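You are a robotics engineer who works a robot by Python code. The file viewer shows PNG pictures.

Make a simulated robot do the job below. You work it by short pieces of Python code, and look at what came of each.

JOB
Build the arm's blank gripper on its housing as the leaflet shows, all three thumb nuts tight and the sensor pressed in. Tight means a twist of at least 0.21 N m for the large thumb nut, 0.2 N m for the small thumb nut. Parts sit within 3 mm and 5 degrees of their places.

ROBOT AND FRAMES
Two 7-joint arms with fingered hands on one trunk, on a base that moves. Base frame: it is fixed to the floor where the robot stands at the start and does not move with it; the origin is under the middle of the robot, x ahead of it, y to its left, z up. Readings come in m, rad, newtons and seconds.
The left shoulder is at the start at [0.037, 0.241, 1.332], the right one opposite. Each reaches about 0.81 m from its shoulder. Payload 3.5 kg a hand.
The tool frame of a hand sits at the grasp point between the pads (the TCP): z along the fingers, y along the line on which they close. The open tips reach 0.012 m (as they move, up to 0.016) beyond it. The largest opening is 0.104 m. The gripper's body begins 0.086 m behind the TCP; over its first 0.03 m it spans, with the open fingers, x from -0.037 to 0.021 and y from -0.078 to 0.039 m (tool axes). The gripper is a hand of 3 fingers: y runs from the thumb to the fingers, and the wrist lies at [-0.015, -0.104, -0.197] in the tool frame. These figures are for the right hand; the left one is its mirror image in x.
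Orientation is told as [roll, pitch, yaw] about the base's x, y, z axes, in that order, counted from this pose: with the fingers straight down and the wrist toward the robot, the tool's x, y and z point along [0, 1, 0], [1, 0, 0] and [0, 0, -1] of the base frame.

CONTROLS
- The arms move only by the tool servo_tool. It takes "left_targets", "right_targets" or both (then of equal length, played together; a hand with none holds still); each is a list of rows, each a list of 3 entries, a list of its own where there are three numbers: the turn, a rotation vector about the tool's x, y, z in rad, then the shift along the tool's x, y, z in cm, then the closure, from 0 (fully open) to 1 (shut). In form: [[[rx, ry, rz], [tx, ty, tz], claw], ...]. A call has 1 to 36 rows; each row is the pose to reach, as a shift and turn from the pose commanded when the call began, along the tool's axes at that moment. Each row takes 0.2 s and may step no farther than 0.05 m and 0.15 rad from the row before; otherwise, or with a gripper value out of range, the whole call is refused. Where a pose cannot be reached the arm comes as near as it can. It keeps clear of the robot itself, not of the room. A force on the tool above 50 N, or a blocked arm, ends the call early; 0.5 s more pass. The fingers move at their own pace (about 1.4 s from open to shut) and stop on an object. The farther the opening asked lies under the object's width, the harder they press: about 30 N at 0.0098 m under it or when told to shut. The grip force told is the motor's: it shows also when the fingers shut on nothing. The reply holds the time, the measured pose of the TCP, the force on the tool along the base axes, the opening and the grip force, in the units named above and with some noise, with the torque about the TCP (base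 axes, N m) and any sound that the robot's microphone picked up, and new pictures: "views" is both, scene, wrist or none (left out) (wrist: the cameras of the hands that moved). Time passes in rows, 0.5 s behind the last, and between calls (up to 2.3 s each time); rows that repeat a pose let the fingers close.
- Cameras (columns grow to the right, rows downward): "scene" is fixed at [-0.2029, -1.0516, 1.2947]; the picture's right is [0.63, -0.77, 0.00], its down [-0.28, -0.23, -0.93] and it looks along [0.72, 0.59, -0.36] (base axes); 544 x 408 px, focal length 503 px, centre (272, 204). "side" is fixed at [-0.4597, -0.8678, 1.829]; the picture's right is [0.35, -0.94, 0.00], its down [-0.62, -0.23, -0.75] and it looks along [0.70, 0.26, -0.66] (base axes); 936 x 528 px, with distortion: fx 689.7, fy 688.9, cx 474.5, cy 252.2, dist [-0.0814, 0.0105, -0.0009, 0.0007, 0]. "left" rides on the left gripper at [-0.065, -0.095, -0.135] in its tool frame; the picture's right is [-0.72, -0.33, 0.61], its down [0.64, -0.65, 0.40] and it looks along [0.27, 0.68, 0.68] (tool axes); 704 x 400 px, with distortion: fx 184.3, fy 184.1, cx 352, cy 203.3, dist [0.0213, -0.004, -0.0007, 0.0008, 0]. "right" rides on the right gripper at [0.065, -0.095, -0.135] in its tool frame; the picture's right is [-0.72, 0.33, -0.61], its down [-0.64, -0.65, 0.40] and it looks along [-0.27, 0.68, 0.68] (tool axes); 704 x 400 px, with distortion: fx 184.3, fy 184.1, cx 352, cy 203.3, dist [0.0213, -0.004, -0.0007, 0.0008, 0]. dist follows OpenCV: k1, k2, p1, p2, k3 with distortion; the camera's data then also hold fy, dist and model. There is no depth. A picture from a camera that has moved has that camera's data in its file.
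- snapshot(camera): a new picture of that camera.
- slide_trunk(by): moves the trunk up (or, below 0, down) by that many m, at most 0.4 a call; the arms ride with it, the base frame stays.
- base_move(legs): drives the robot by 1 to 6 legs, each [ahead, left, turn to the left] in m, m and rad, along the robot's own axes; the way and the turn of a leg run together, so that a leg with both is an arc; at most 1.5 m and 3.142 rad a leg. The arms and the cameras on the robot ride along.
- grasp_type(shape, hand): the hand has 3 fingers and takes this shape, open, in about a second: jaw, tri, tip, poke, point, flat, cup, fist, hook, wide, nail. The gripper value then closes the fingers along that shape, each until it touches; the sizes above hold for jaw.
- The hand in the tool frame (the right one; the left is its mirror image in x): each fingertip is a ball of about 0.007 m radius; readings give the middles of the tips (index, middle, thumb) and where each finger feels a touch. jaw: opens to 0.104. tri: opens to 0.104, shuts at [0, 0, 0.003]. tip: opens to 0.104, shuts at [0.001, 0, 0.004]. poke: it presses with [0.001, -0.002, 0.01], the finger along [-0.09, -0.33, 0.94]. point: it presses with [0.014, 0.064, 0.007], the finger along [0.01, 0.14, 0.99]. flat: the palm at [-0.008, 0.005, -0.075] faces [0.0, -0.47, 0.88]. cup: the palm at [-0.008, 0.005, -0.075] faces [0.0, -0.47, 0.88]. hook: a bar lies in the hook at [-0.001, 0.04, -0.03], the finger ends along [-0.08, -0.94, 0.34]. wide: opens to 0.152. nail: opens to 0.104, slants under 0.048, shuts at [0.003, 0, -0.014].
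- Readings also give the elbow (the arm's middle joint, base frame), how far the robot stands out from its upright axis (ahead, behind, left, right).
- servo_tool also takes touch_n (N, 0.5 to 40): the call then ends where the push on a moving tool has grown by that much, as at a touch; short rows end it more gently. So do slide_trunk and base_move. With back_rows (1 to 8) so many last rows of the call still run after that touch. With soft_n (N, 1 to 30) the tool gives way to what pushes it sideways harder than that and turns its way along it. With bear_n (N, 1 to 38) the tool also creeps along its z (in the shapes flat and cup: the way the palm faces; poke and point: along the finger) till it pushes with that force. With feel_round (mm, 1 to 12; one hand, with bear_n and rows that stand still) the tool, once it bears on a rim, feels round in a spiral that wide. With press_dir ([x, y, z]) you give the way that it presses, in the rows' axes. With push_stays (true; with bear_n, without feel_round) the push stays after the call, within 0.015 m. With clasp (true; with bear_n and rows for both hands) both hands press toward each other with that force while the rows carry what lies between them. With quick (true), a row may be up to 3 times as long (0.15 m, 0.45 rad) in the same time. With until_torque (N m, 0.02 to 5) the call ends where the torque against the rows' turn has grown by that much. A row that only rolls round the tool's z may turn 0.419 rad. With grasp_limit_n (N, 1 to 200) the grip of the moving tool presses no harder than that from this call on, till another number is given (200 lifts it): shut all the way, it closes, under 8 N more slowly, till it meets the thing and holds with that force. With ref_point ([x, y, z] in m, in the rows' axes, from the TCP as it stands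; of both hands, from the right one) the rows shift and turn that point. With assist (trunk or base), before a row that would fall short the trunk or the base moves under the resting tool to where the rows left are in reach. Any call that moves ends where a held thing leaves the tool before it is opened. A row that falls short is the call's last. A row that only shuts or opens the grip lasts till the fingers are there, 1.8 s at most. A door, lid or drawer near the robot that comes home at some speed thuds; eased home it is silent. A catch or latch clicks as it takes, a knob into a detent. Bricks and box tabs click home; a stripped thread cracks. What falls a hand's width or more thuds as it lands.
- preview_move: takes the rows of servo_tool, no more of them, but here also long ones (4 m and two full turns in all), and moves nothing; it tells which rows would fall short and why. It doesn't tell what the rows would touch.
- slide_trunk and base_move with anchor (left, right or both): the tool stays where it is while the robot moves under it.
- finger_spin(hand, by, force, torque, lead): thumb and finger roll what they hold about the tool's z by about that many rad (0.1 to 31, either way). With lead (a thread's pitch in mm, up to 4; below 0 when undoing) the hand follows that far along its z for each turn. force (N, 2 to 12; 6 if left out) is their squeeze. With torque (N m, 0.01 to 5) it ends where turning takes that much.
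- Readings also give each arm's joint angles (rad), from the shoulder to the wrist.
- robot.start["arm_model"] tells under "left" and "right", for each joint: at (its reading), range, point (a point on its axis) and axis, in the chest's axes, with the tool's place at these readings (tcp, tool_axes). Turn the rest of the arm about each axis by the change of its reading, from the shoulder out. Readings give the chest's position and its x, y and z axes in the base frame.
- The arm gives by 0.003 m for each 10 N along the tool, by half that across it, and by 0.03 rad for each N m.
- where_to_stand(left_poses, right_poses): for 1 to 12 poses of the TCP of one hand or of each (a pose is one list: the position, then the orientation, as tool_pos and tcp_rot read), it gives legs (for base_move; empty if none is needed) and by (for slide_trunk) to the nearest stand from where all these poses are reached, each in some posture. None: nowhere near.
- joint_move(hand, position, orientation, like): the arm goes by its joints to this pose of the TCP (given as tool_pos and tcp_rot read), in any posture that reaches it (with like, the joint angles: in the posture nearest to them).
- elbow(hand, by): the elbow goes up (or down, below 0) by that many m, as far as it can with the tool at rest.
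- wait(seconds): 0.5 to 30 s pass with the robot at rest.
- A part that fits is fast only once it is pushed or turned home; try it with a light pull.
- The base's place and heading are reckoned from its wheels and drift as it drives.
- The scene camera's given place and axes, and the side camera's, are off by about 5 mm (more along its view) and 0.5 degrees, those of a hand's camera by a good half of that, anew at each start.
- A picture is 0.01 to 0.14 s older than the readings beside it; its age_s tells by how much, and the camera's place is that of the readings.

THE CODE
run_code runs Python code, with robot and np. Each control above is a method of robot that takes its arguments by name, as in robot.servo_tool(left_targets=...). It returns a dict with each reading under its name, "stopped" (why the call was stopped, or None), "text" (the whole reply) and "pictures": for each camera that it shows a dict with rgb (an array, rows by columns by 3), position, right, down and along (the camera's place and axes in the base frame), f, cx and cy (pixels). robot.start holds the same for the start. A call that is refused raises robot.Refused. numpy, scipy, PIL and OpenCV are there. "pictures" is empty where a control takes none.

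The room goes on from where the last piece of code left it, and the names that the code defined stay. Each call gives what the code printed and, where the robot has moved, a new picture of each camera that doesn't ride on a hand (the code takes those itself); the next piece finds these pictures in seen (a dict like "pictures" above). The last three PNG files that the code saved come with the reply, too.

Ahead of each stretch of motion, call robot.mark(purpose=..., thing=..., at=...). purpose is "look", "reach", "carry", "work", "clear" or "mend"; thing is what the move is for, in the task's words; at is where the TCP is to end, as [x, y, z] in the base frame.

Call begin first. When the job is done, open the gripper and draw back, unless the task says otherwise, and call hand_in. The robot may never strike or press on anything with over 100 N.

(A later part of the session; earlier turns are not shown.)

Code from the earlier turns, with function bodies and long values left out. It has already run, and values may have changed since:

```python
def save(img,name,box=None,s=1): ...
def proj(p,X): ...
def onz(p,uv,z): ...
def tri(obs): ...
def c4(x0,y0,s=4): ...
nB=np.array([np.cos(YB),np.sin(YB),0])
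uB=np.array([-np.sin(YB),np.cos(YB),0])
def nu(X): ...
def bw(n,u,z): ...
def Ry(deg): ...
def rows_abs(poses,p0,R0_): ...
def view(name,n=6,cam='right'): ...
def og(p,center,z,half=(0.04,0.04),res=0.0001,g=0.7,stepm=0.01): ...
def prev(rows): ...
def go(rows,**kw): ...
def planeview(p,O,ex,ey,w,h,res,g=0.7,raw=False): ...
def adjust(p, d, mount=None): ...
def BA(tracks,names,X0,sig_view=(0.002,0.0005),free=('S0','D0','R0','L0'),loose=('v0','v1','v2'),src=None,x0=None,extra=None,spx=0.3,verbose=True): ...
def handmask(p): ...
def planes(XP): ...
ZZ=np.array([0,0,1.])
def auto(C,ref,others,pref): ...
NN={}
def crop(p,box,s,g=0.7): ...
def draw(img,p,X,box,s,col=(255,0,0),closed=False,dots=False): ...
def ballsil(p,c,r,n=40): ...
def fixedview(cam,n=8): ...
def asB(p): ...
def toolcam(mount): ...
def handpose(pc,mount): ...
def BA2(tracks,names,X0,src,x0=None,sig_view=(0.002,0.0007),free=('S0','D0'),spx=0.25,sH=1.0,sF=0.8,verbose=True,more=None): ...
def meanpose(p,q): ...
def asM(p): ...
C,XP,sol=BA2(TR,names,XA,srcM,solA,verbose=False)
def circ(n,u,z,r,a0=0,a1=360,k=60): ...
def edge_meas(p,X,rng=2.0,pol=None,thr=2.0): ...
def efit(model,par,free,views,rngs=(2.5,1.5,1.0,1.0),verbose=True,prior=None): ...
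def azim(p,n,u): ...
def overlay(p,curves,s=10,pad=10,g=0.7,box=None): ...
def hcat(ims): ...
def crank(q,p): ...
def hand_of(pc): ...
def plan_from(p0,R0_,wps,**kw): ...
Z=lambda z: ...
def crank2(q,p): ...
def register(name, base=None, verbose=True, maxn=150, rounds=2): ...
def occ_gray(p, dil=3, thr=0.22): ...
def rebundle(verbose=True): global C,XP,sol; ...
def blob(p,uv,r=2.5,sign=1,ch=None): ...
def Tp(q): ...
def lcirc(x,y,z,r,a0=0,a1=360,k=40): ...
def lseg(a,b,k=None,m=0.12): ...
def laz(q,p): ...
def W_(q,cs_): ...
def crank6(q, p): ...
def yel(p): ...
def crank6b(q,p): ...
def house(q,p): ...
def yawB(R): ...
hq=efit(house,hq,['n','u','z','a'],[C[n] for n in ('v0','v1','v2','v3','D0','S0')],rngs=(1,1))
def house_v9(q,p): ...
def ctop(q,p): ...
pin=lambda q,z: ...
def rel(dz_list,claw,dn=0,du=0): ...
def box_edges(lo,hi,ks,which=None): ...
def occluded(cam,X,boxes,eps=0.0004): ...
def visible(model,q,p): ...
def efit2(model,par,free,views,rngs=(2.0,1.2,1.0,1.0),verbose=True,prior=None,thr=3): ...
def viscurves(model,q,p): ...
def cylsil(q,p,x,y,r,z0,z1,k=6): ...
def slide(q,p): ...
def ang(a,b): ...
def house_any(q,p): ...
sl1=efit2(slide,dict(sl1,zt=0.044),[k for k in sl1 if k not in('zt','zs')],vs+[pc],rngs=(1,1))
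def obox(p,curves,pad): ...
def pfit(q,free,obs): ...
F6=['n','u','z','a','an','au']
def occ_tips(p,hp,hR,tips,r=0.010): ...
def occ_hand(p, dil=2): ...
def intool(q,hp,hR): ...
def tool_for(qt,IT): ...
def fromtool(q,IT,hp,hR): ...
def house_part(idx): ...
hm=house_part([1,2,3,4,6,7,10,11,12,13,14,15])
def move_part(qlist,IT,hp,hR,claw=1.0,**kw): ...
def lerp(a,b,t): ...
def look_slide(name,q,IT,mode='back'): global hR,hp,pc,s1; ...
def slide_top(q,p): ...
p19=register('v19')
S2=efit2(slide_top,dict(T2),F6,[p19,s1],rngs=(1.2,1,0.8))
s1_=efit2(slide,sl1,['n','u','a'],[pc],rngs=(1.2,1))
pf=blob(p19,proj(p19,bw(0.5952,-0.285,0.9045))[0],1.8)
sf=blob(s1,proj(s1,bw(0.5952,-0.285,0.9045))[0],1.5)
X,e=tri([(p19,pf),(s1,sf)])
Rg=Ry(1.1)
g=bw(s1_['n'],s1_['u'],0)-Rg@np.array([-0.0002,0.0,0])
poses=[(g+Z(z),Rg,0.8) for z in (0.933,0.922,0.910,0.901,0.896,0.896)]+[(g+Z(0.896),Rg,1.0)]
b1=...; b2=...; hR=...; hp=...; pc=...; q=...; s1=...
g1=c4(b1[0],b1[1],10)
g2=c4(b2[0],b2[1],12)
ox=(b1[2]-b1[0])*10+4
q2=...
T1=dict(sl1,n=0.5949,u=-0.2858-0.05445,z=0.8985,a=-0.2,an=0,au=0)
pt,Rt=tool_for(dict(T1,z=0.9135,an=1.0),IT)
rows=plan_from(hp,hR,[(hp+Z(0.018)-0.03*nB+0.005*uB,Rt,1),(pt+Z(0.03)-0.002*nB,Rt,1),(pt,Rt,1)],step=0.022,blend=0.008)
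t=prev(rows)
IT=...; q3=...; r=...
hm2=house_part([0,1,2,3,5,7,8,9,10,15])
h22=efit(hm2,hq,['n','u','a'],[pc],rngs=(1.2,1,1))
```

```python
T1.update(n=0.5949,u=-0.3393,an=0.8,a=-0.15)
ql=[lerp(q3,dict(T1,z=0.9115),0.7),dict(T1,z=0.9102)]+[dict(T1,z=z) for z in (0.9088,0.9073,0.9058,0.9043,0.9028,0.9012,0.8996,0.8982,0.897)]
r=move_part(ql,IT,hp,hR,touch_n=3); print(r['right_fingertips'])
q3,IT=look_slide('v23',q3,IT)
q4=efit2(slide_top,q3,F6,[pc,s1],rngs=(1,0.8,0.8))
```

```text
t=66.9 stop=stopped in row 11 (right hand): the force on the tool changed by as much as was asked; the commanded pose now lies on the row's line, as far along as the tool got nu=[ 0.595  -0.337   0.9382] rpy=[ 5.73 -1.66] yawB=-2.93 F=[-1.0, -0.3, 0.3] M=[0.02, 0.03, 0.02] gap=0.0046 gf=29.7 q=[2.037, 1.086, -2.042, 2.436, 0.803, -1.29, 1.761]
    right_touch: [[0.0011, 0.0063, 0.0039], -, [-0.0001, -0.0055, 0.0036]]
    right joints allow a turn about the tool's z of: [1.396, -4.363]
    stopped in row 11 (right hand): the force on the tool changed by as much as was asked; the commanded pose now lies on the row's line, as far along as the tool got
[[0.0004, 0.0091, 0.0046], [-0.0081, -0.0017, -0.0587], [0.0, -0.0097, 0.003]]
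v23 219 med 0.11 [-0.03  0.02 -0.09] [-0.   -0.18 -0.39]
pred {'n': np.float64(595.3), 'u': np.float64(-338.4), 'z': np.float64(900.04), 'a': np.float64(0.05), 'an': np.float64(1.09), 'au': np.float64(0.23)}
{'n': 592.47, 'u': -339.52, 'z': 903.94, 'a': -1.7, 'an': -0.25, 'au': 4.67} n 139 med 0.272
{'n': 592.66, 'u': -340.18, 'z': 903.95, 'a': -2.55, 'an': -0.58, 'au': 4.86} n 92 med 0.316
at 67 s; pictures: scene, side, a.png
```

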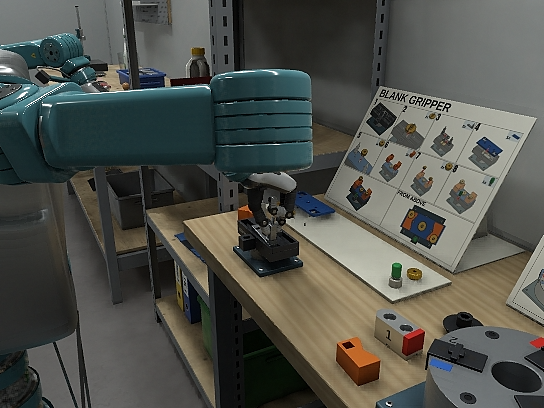

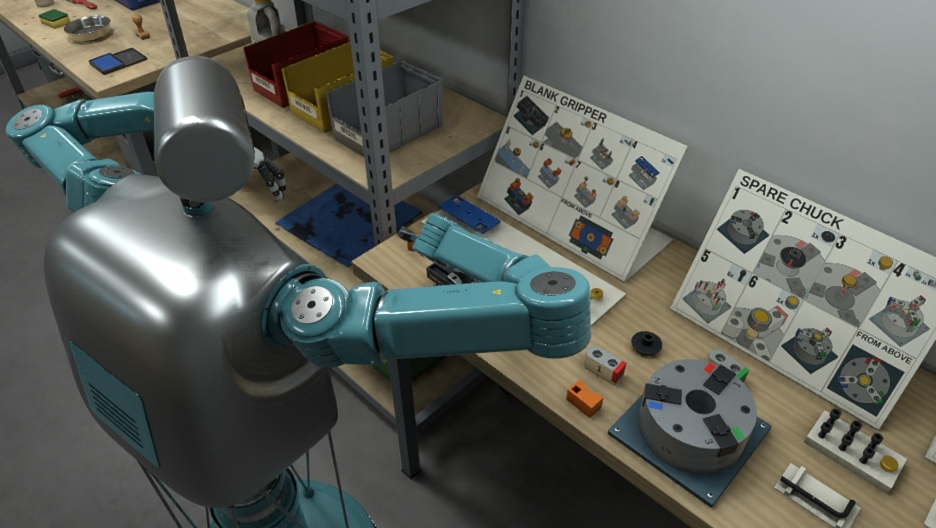

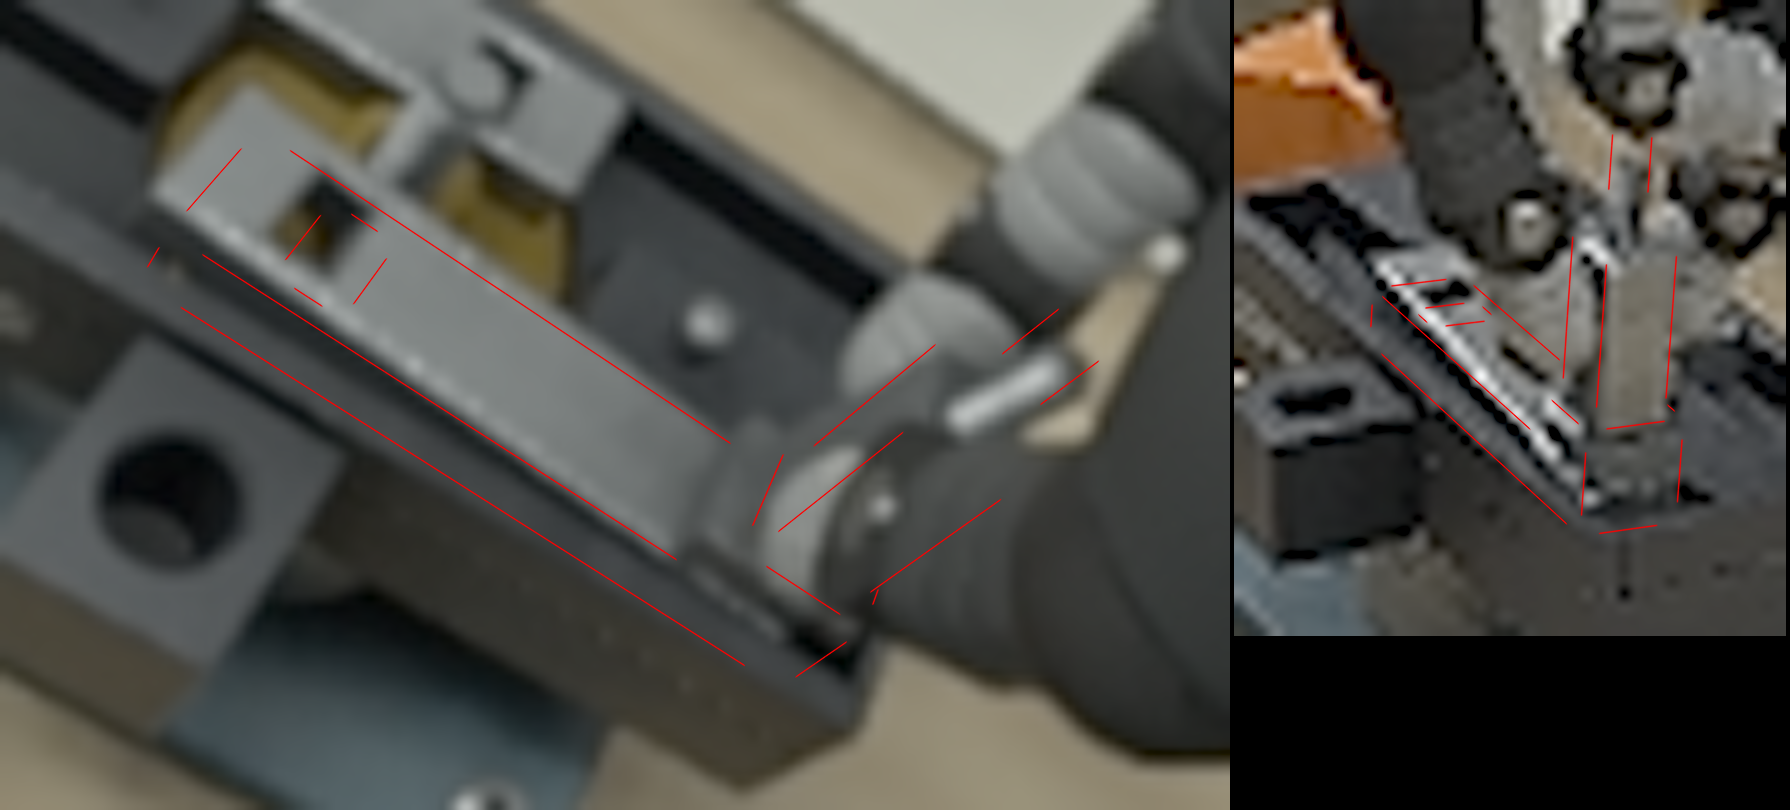

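```python
b1=obox(pc,viscurves(slide,q3,pc),14); b2=obox(s1,viscurves(slide,q3,s1),10)
g1=c4(b1[0],b1[1],10); g2=c4(b2[0],b2[1],12); ox=(b1[2]-b1[0])*10+4
q2=pfit(dict(T1),F6,[(pc,(0,0.0545,0.009),g1(322,220)),(pc,(-0.0075,0.0675,0.009),g1(150,198)),(pc,(0.0075,0.0675,0.009),g1(250,80)),(pc,(-0.0075,0.0073,0.009),g1(682,566)),(pc,(0,0,0.059),g1(1058,365)),(s1,(0,0.0545,0.009),g2(1447-ox,293)),(s1,(-0.0055,-0.0055,0.0164),g2(1598-ox,443)),(s1,(0,0,0.06),g2(1630-ox,160))])
q4=efit2(slide_top,q2,F6,[pc,s1],rngs=(1.2,0.8,0.8))
print('slot',nu(W_(q4,[np.array([[0,0.0545,0.0]])])[0][0]))
h23=efit(hm2,hq,['n','u','a'],[pc],rngs=(1.2,1,1))
S2b=efit2(slide_top,dict(S2,au=0,an=0,n=0.6275),['n','u','a'],[pc],rngs=(1.2,0.8,0.8))
S2c=efit2(slide_top,dict(S2,au=0,an=0,n=0.6275),['n','u','a'],[C['v22']],rngs=(1.2,0.8,0.8))
save(hcat([overlay(pc,viscurves(slide_top,q4,pc),10,14,0.6),overlay(s1,viscurves(slide_top,q4,s1),12,10,0.6)]),'a.png')
save(hcat([og(C[n],(0.605,-0.287),z,(0.035,0.035),0.0001,0.55,0.005) for n,z in (('v22',0.9045),('v23',0.9045))]),'b.png')
```

```text
pfit [-0.3  0.3  0.7 -0.4 -0.3  0.9 -1.1 -1.   0.8  0.3  0.5  0.3 -0.1  0.  -0.2 -0.6]
{'n': 595.44, 'u': -334.99, 'z': 899.86, 'a': -0.55, 'an': 6.28, 'au': -0.42} n 139 med 0.135
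slot [ 0.5959 -0.2808  0.9058]
{'n': 611.12, 'u': -285.6, 'a': -0.08} n 129 med 0.114
{'n': 627.44, 'u': -233.29, 'a': 180.09} n 76 med 0.202
{'n': 627.54, 'u': -232.57, 'a': 180.1} n 108 med 0.169
at 67 s; pictures: a.png, b.png
```

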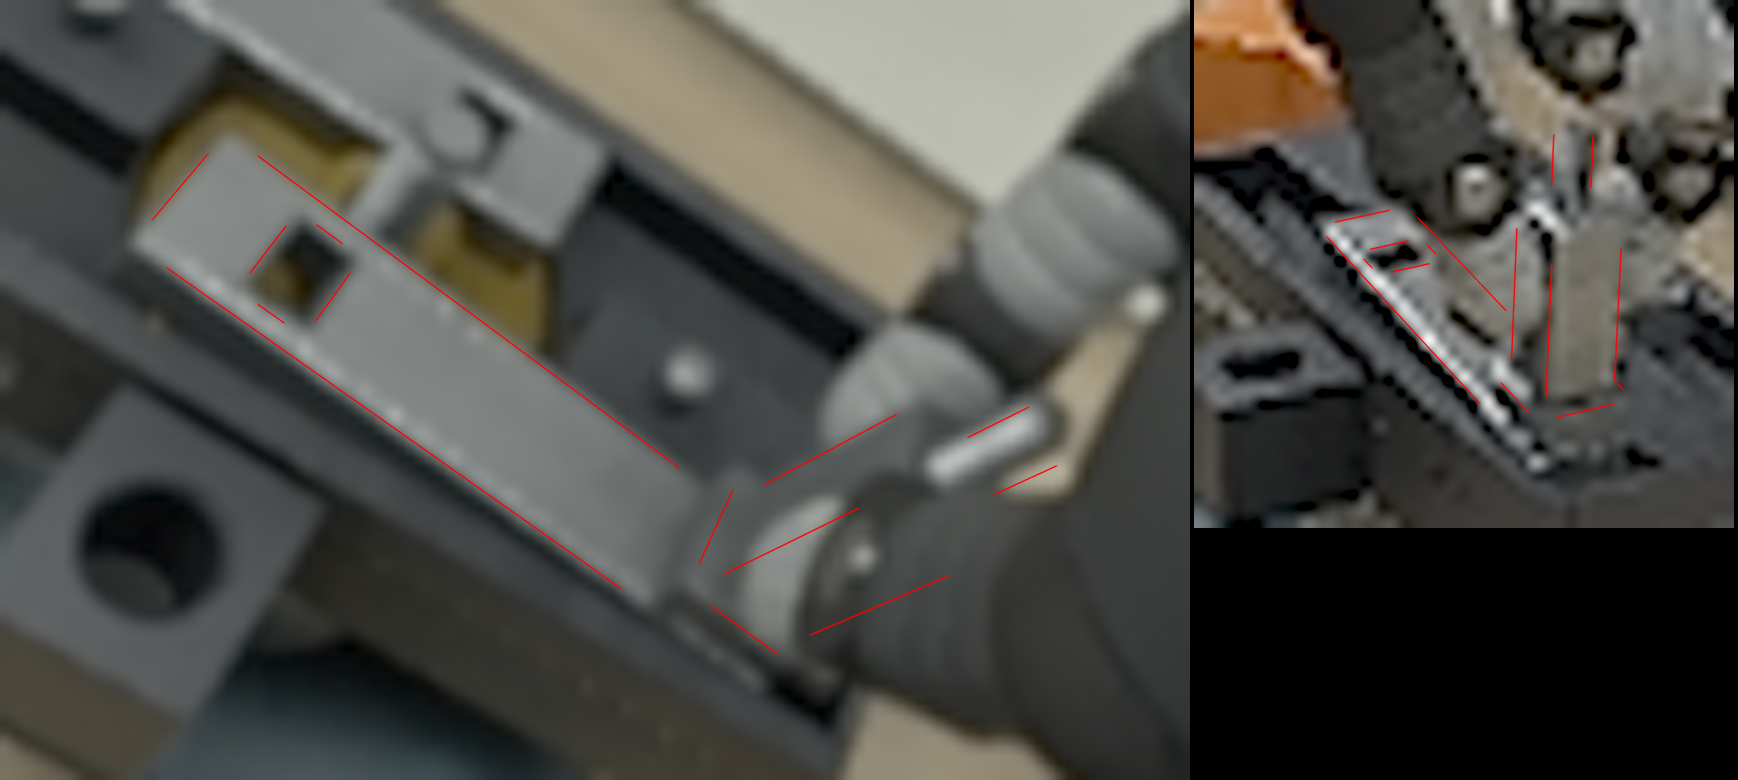

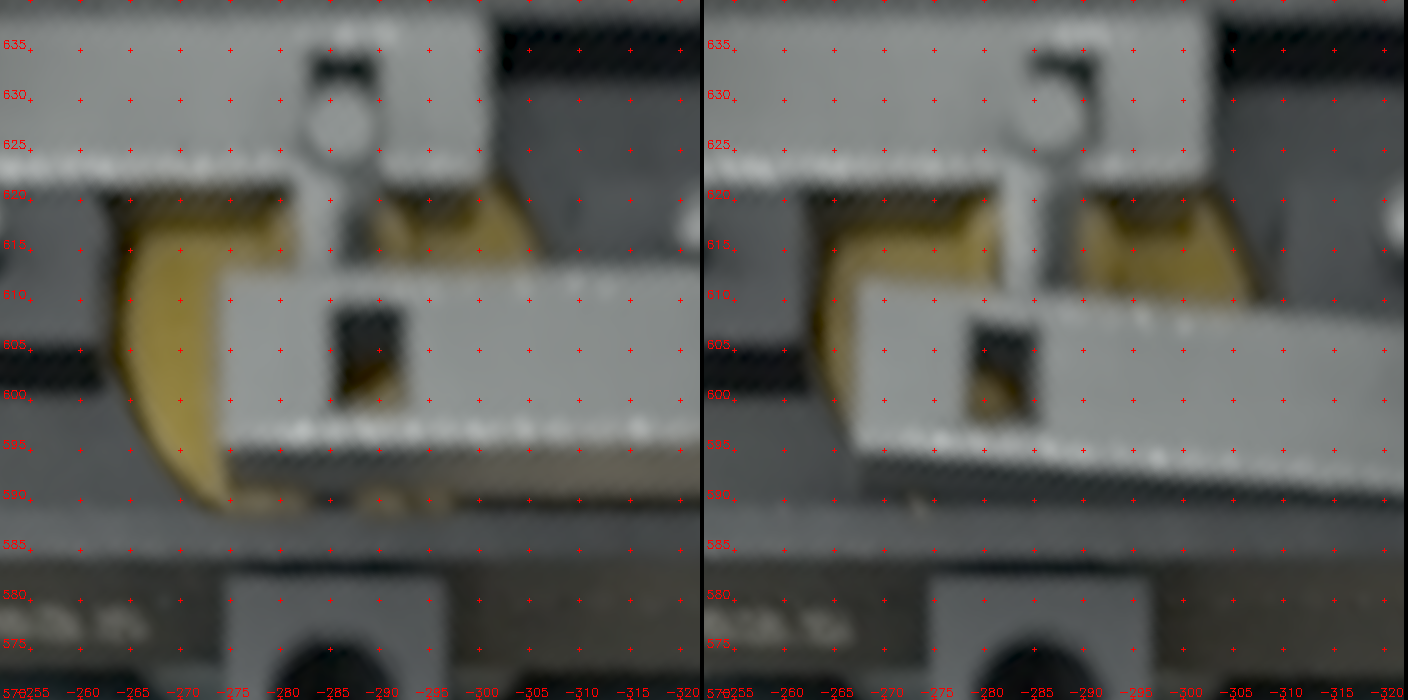

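```python
Lq,NL=planes(XP)
Lp=np.array([XP[k] for k in NN if abs(NN[k][2])<0.99]); m_=Lp.mean(0); NL=np.linalg.svd(Lp-m_)[2][2]
dd=(Lp-m_)@NL; Lp=Lp[np.abs(dd)<0.002]; m_=Lp.mean(0); NL=np.linalg.svd(Lp-m_)[2][2]
ex=np.cross(ZZ,NL); ex/=np.linalg.norm(ex); ex*=-np.sign(ex@uB); ey=np.cross(NL,ex); ey*=-np.sign(ey[2])
O=Lq[0]-NL*((Lq[0]-m_)@NL)
ims=[planeview(C[n],O+0.24*ex+0.205*ey,ex,ey,780,570,0.00017) for n in ('v13','v20','v9','v21')]
save(np.vstack([np.hstack(ims[:2]),np.hstack(ims[2:])]),'a.png')
ims=[planeview(C[n],O+0.10*ex+0.04*ey,ex,ey,780,570,0.00015) for n in ('v6','v8')]
save(np.hstack(ims),'b.png')
```

```text
at 67 s; pictures: a.png, b.png
```

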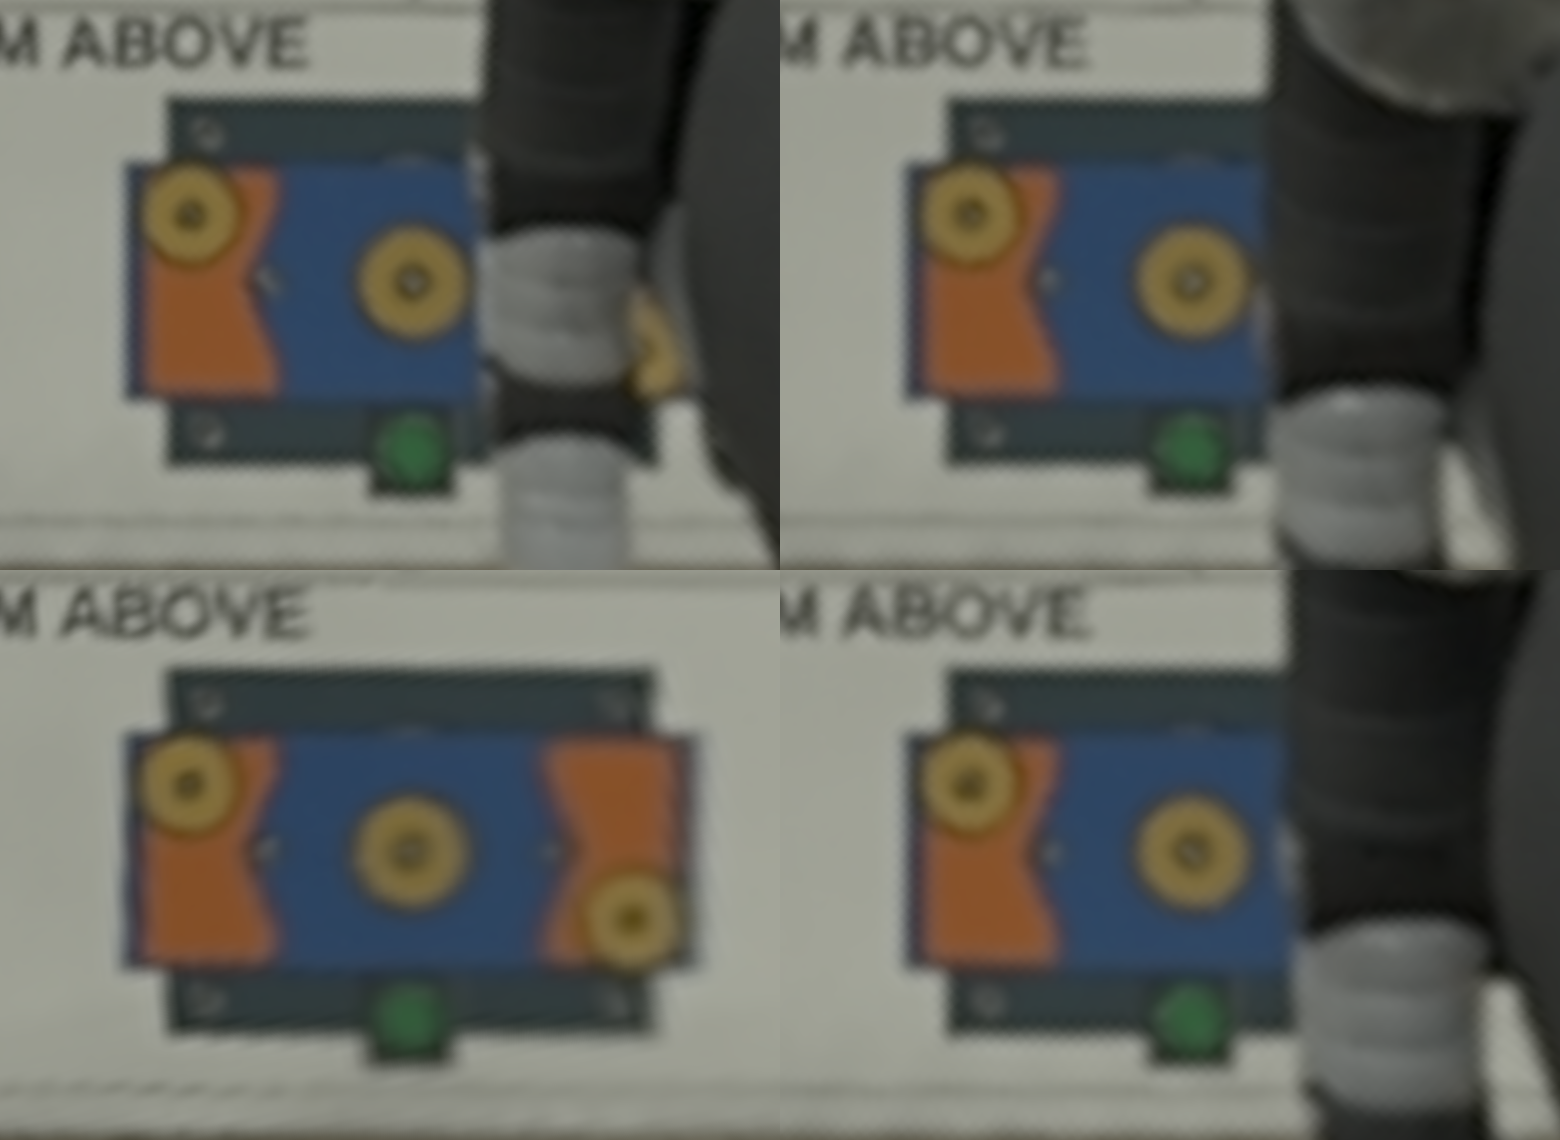

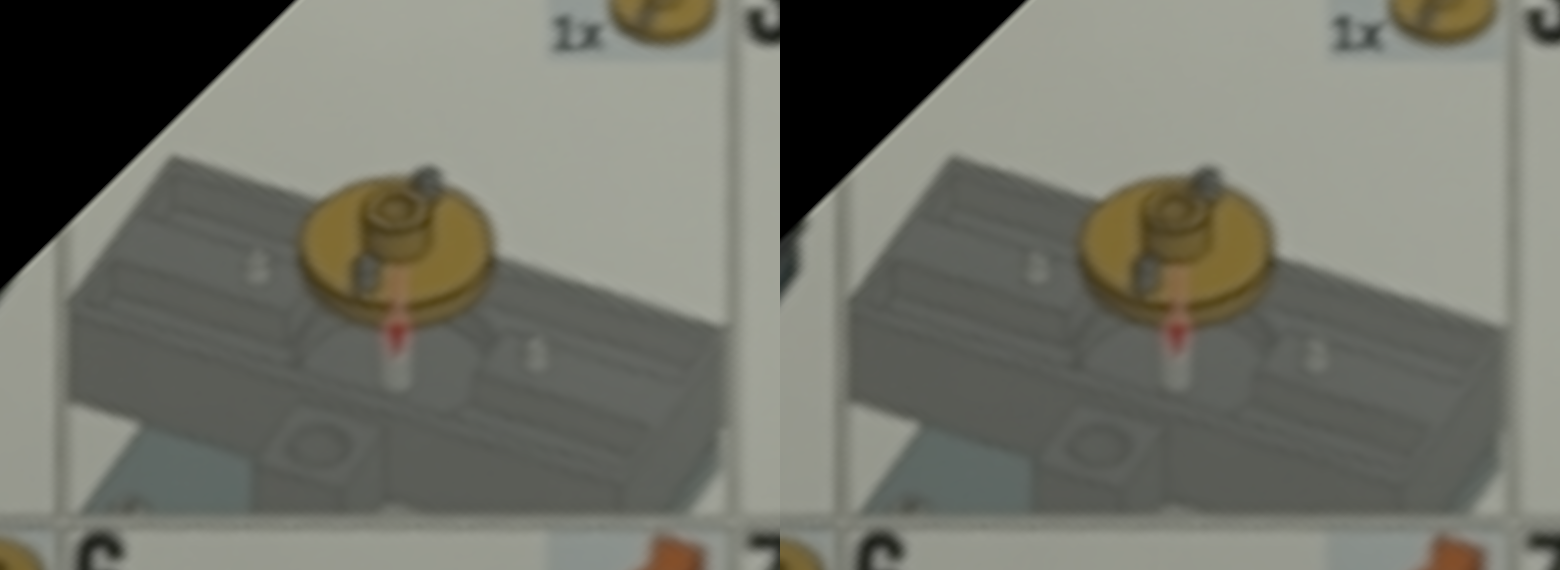

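```python
def look2(name,q,IT,model,rngs=(1.2,0.9,0.8),free=None,s=(10,12),tipr=0.009):
    global pc,s1,hp,hR
    v=view(name,10); pc=register(name); hp,hR=hand_of(pc); s1=fixedview('scene',10)
    q=fromtool(q,IT,hp,hR); occ_hand(pc,0); occ_tips(s1,hp,hR,pc['tips'],tipr)
    print('pred',{k:round(float(q[k])*(1 if k[0]=='a' else 1000),2) for k in F6})
    q=efit2(model,q,free or F6,[pc,s1],rngs=rngs)
    save(hcat([overlay(pc,viscurves(model,q,pc),s[0],14,0.6),overlay(s1,viscurves(model,q,s1),s[1],10,0.6)]),'a.png')
    return q,intool(q,hp,hR)
IT=intool(q4,hp,hR)
robot.mark(purpose='mend',thing='front slide, whose slot missed the pin',at=tool_for(T1,IT)[0].tolist())
qa=dict(q4,z=q4['z']+0.0013); qb=dict(qa,u=-0.3367,n=0.5950,a=-0.2)
r=move_part([qa,qb],IT,hp,hR); print(r['right_fingertips'])
q3,IT=look2('v24',q4,IT,slide_top)
print('slot',nu(W_(q3,[np.array([[0,0.0545,0.0]])])[0][0]))
h24=efit(hm2,hq,['n','u','a'],[pc],rngs=(1.2,1,1))
save(hcat([og(C[n],(0.605,-0.287),z,(0.035,0.035),0.0001,0.55,0.005) for n,z in (('v23',0.9078),('v24',0.9078))]),'b.png')
```

```text
t=67.5 stop=None nu=[ 0.5953 -0.3372  0.9387] rpy=[ 5.73 -1.66] yawB=-2.93 F=[1.1, 0.4, -1.5] M=[-0.03, 0.01, 0.0] gap=0.0045 gf=30.3 q=[2.04, 1.089, -2.04, 2.44, 0.806, -1.292, 1.758]
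    right_touch: [[0.0009, 0.0056, 0.0039], -, [-0.0001, -0.0056, 0.0031]]
    right joints allow a turn about the tool's z of: [1.396, -4.363]
[[0.0004, 0.0091, 0.0046], [-0.0081, -0.0017, -0.0587], [0.0, -0.0097, 0.003]]
v24 222 med 0.11 [-0.05  0.03 -0.05] [-1.23 -0.21  0.43]
pred {'n': 595.1, 'u': -335.87, 'z': 901.28, 'a': -0.53, 'an': 6.23, 'au': -0.45}
{'n': 594.98, 'u': -336.49, 'z': 901.68, 'a': 0.89, 'an': 4.64, 'au': 0.14} n 127 med 0.149
slot [ 0.5941 -0.2822  0.9061]
{'n': 611.19, 'u': -285.64, 'a': -0.05} n 130 med 0.119
at 68 s; pictures: scene, side, a.png, b.png
```

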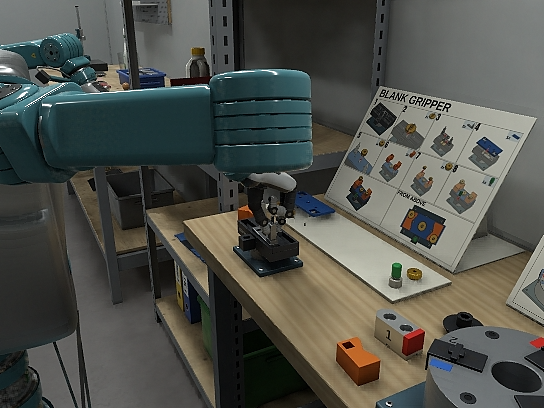

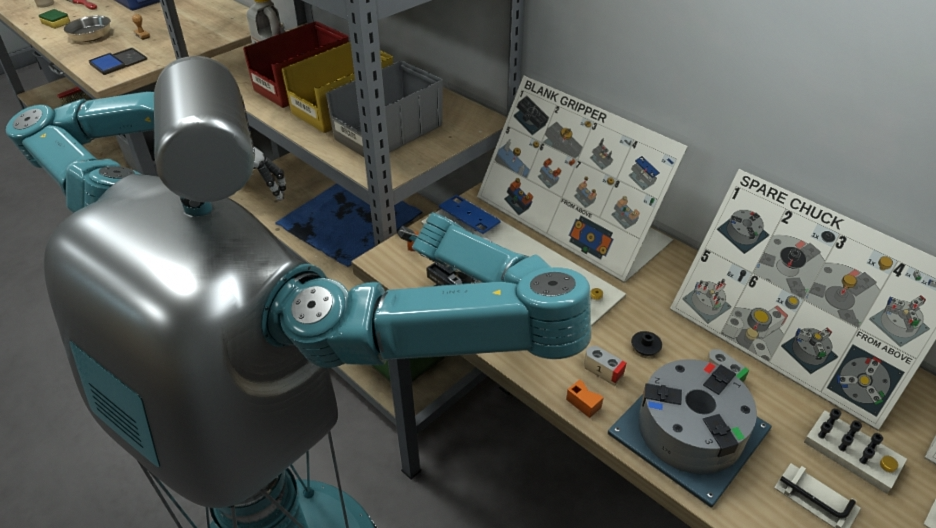

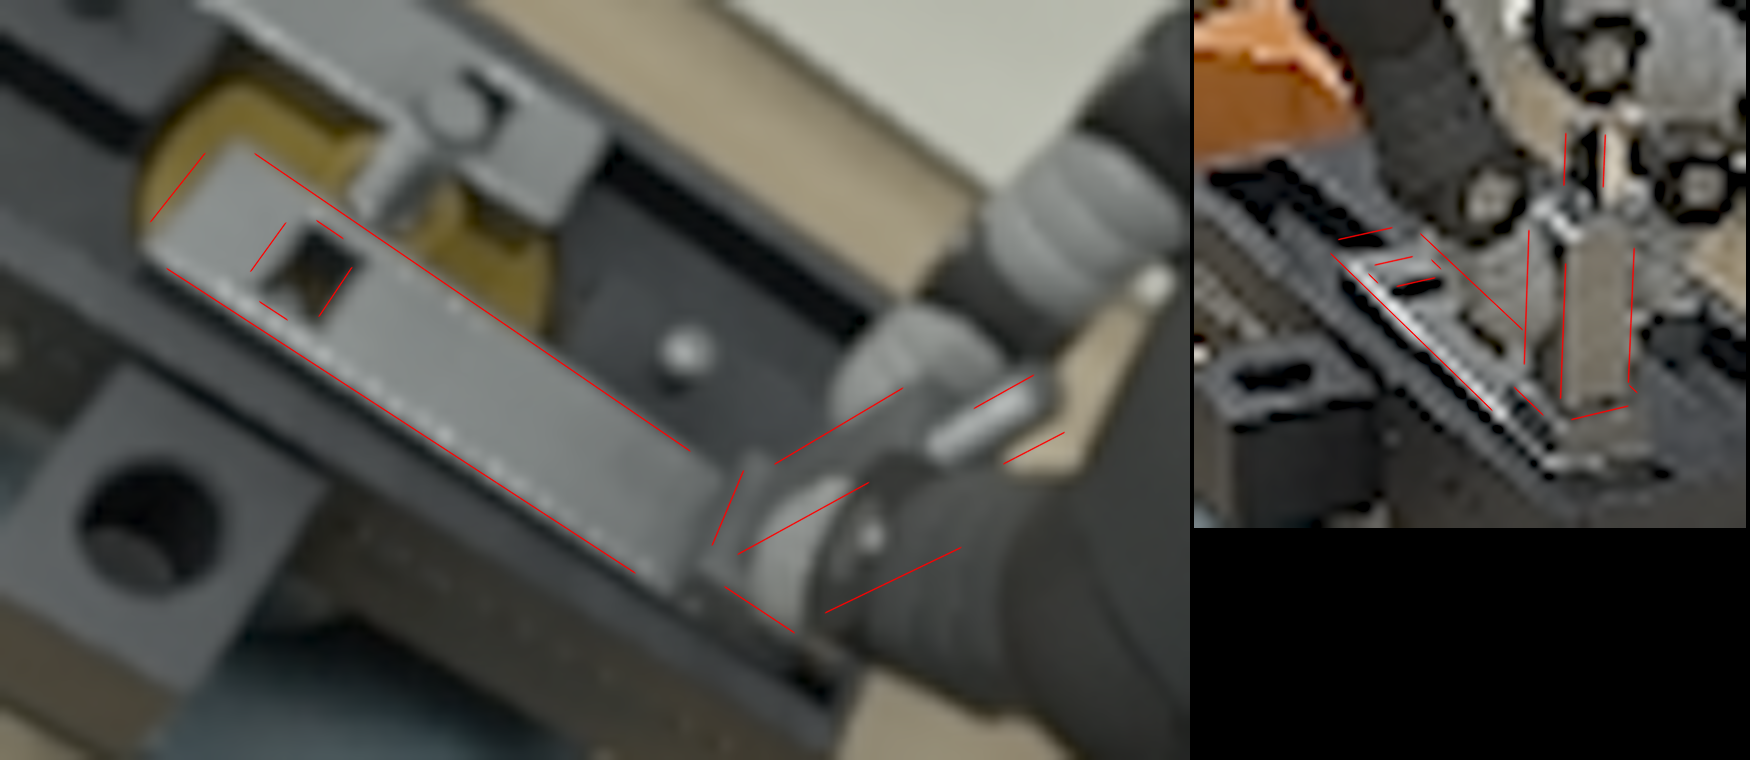

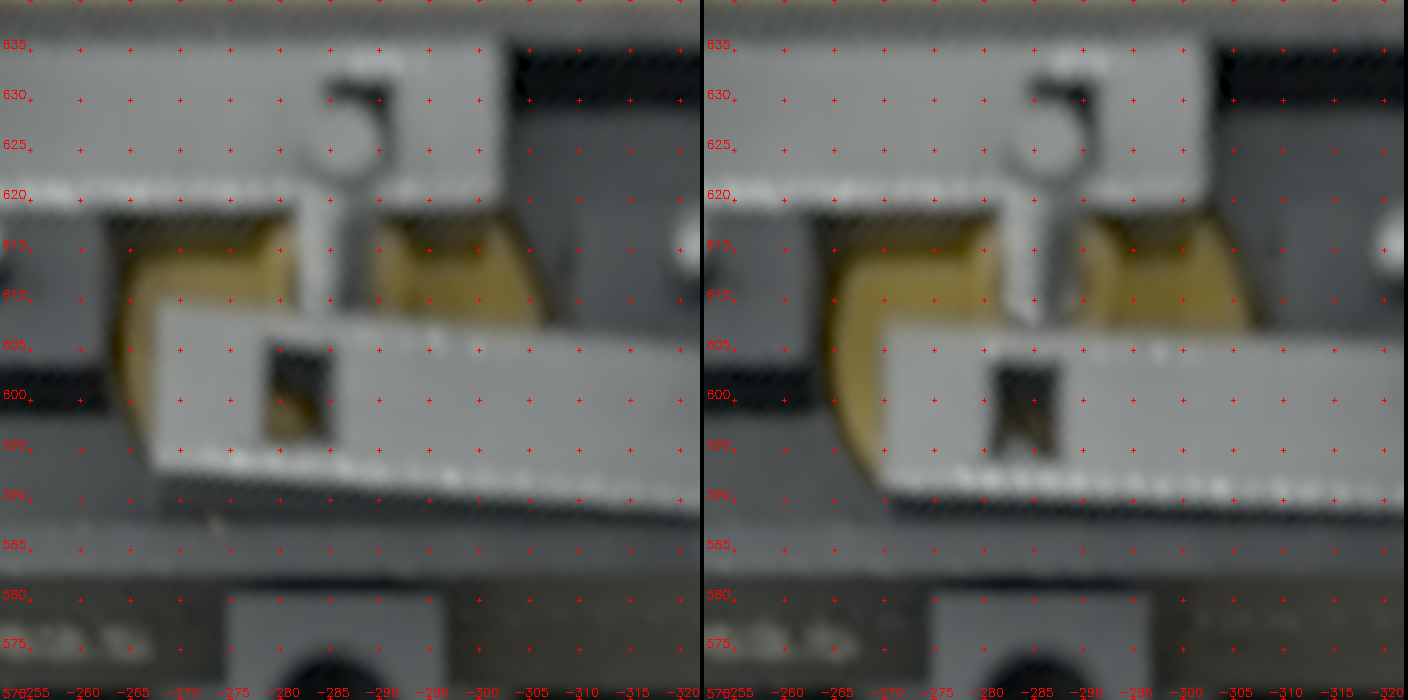

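```python
b1=obox(pc,viscurves(slide_top,q3,pc),14); b2=obox(s1,viscurves(slide_top,q3,s1),10)
g1=c4(b1[0],b1[1],10); g2=c4(b2[0],b2[1],12); ox=(b1[2]-b1[0])*10+4
q2=pfit(dict(T1),F6,[(pc,(0,0.0545,0.009),g1(314,277)),(pc,(-0.0075,0.0675,0.009),g1(140,255)),(pc,(0.0075,0.0675,0.009),g1(240,140)),(pc,(0,0,0.059),g1(1040,395)),(s1,(0,0.0545,0.009),g2(1417-ox,287)),(s1,(-0.0055,-0.0055,0.0164),g2(1568-ox,420))])
q4=efit2(slide_top,q2,F6,[pc,s1],rngs=(1.2,0.8,0.8)); IT=intool(q4,hp,hR)
save(hcat([overlay(pc,viscurves(slide_top,q4,pc),10,14,0.6),overlay(s1,viscurves(slide_top,q4,s1),12,10,0.6)]),'b.png')
```

```text
pfit [-0.4 -0.4  0.7 -0.2 -0.5  0.4  0.1  0.2  0.1  0.2 -0.  -0.2]
{'n': 595.5, 'u': -338.0, 'z': 901.0, 'a': -0.31, 'an': 2.56, 'au': -0.44} n 145 med 0.162
at 68 s; pictures: b.png
```

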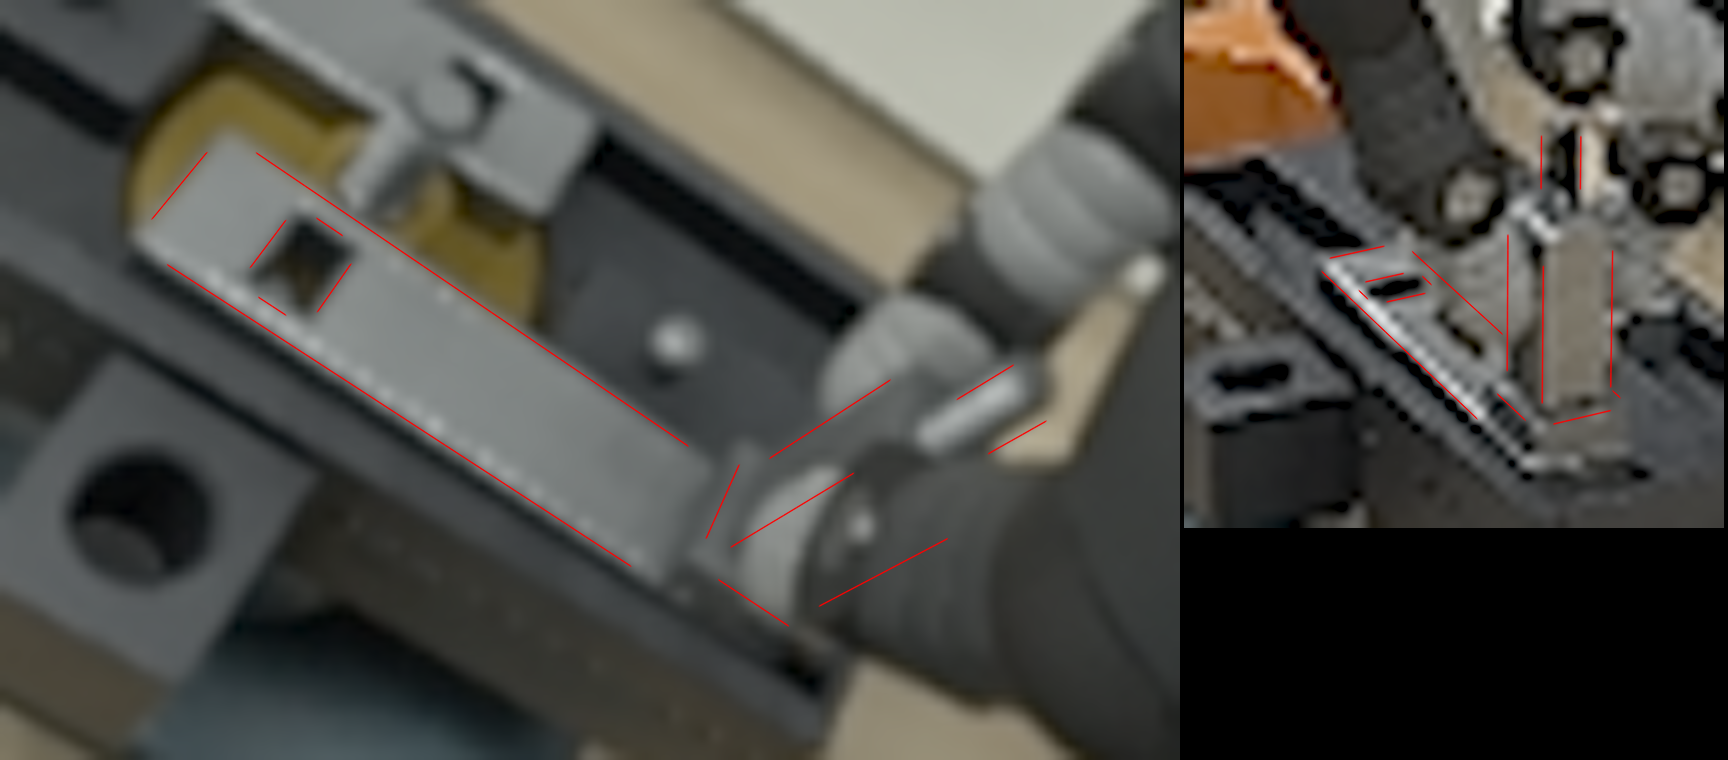

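```python
robot.mark(purpose='carry',thing='front slide',at=tool_for(dict(T1,an=0),IT)[0].tolist())
qa=dict(q4,an=0.2,au=0,z=0.8992,u=-0.3382,n=0.5952)
ql=[lerp(q4,qa,0.4),lerp(q4,qa,0.8),qa,dict(qa,u=-0.3394,z=0.899),dict(qa,u=-0.3405,z=0.8988),dict(qa,u=-0.3405,z=0.8984)]
r=move_part(ql,IT,hp,hR,touch_n=5); print(r['right_fingertips'])
q3,IT=look2('v25',q4,IT,slide_top)
save(hcat([og(C[n],(0.605,-0.287),z,(0.035,0.035),0.0001,0.55,0.005) for n,z in (('v25',0.9078),)]),'b.png')
```

```text
t=69.1 stop=None nu=[ 0.5946 -0.3402  0.9363] rpy=[ 3.15 -1.89] yawB=-2.75 F=[0.3, 0.3, -1.1] M=[0.02, -0.04, 0.03] gap=0.0046 gf=30.7 q=[2.039, 1.059, -2.042, 2.433, 0.81, -1.328, 1.751]
    right_touch: [[0.0008, 0.0061, 0.0037], -, [0.0015, -0.006, 0.0036]]
    right joints allow a turn about the tool's z of: [1.396, -4.363]
[[0.0004, 0.0091, 0.0046], [-0.0081, -0.0017, -0.0587], [0.0, -0.0097, 0.003]]
v25 208 med 0.11 [ 0.02  0.1  -0.06] [ 0.34 -0.3   0.02]
pred {'n': 595.56, 'u': -341.32, 'z': 898.3, 'a': -0.19, 'an': 0.05, 'au': -0.34}
{'n': 595.1, 'u': -339.98, 'z': 898.98, 'a': -0.43, 'an': 1.77, 'au': -0.25} n 139 med 0.152
at 69 s; pictures: scene, side, a.png, b.png
```

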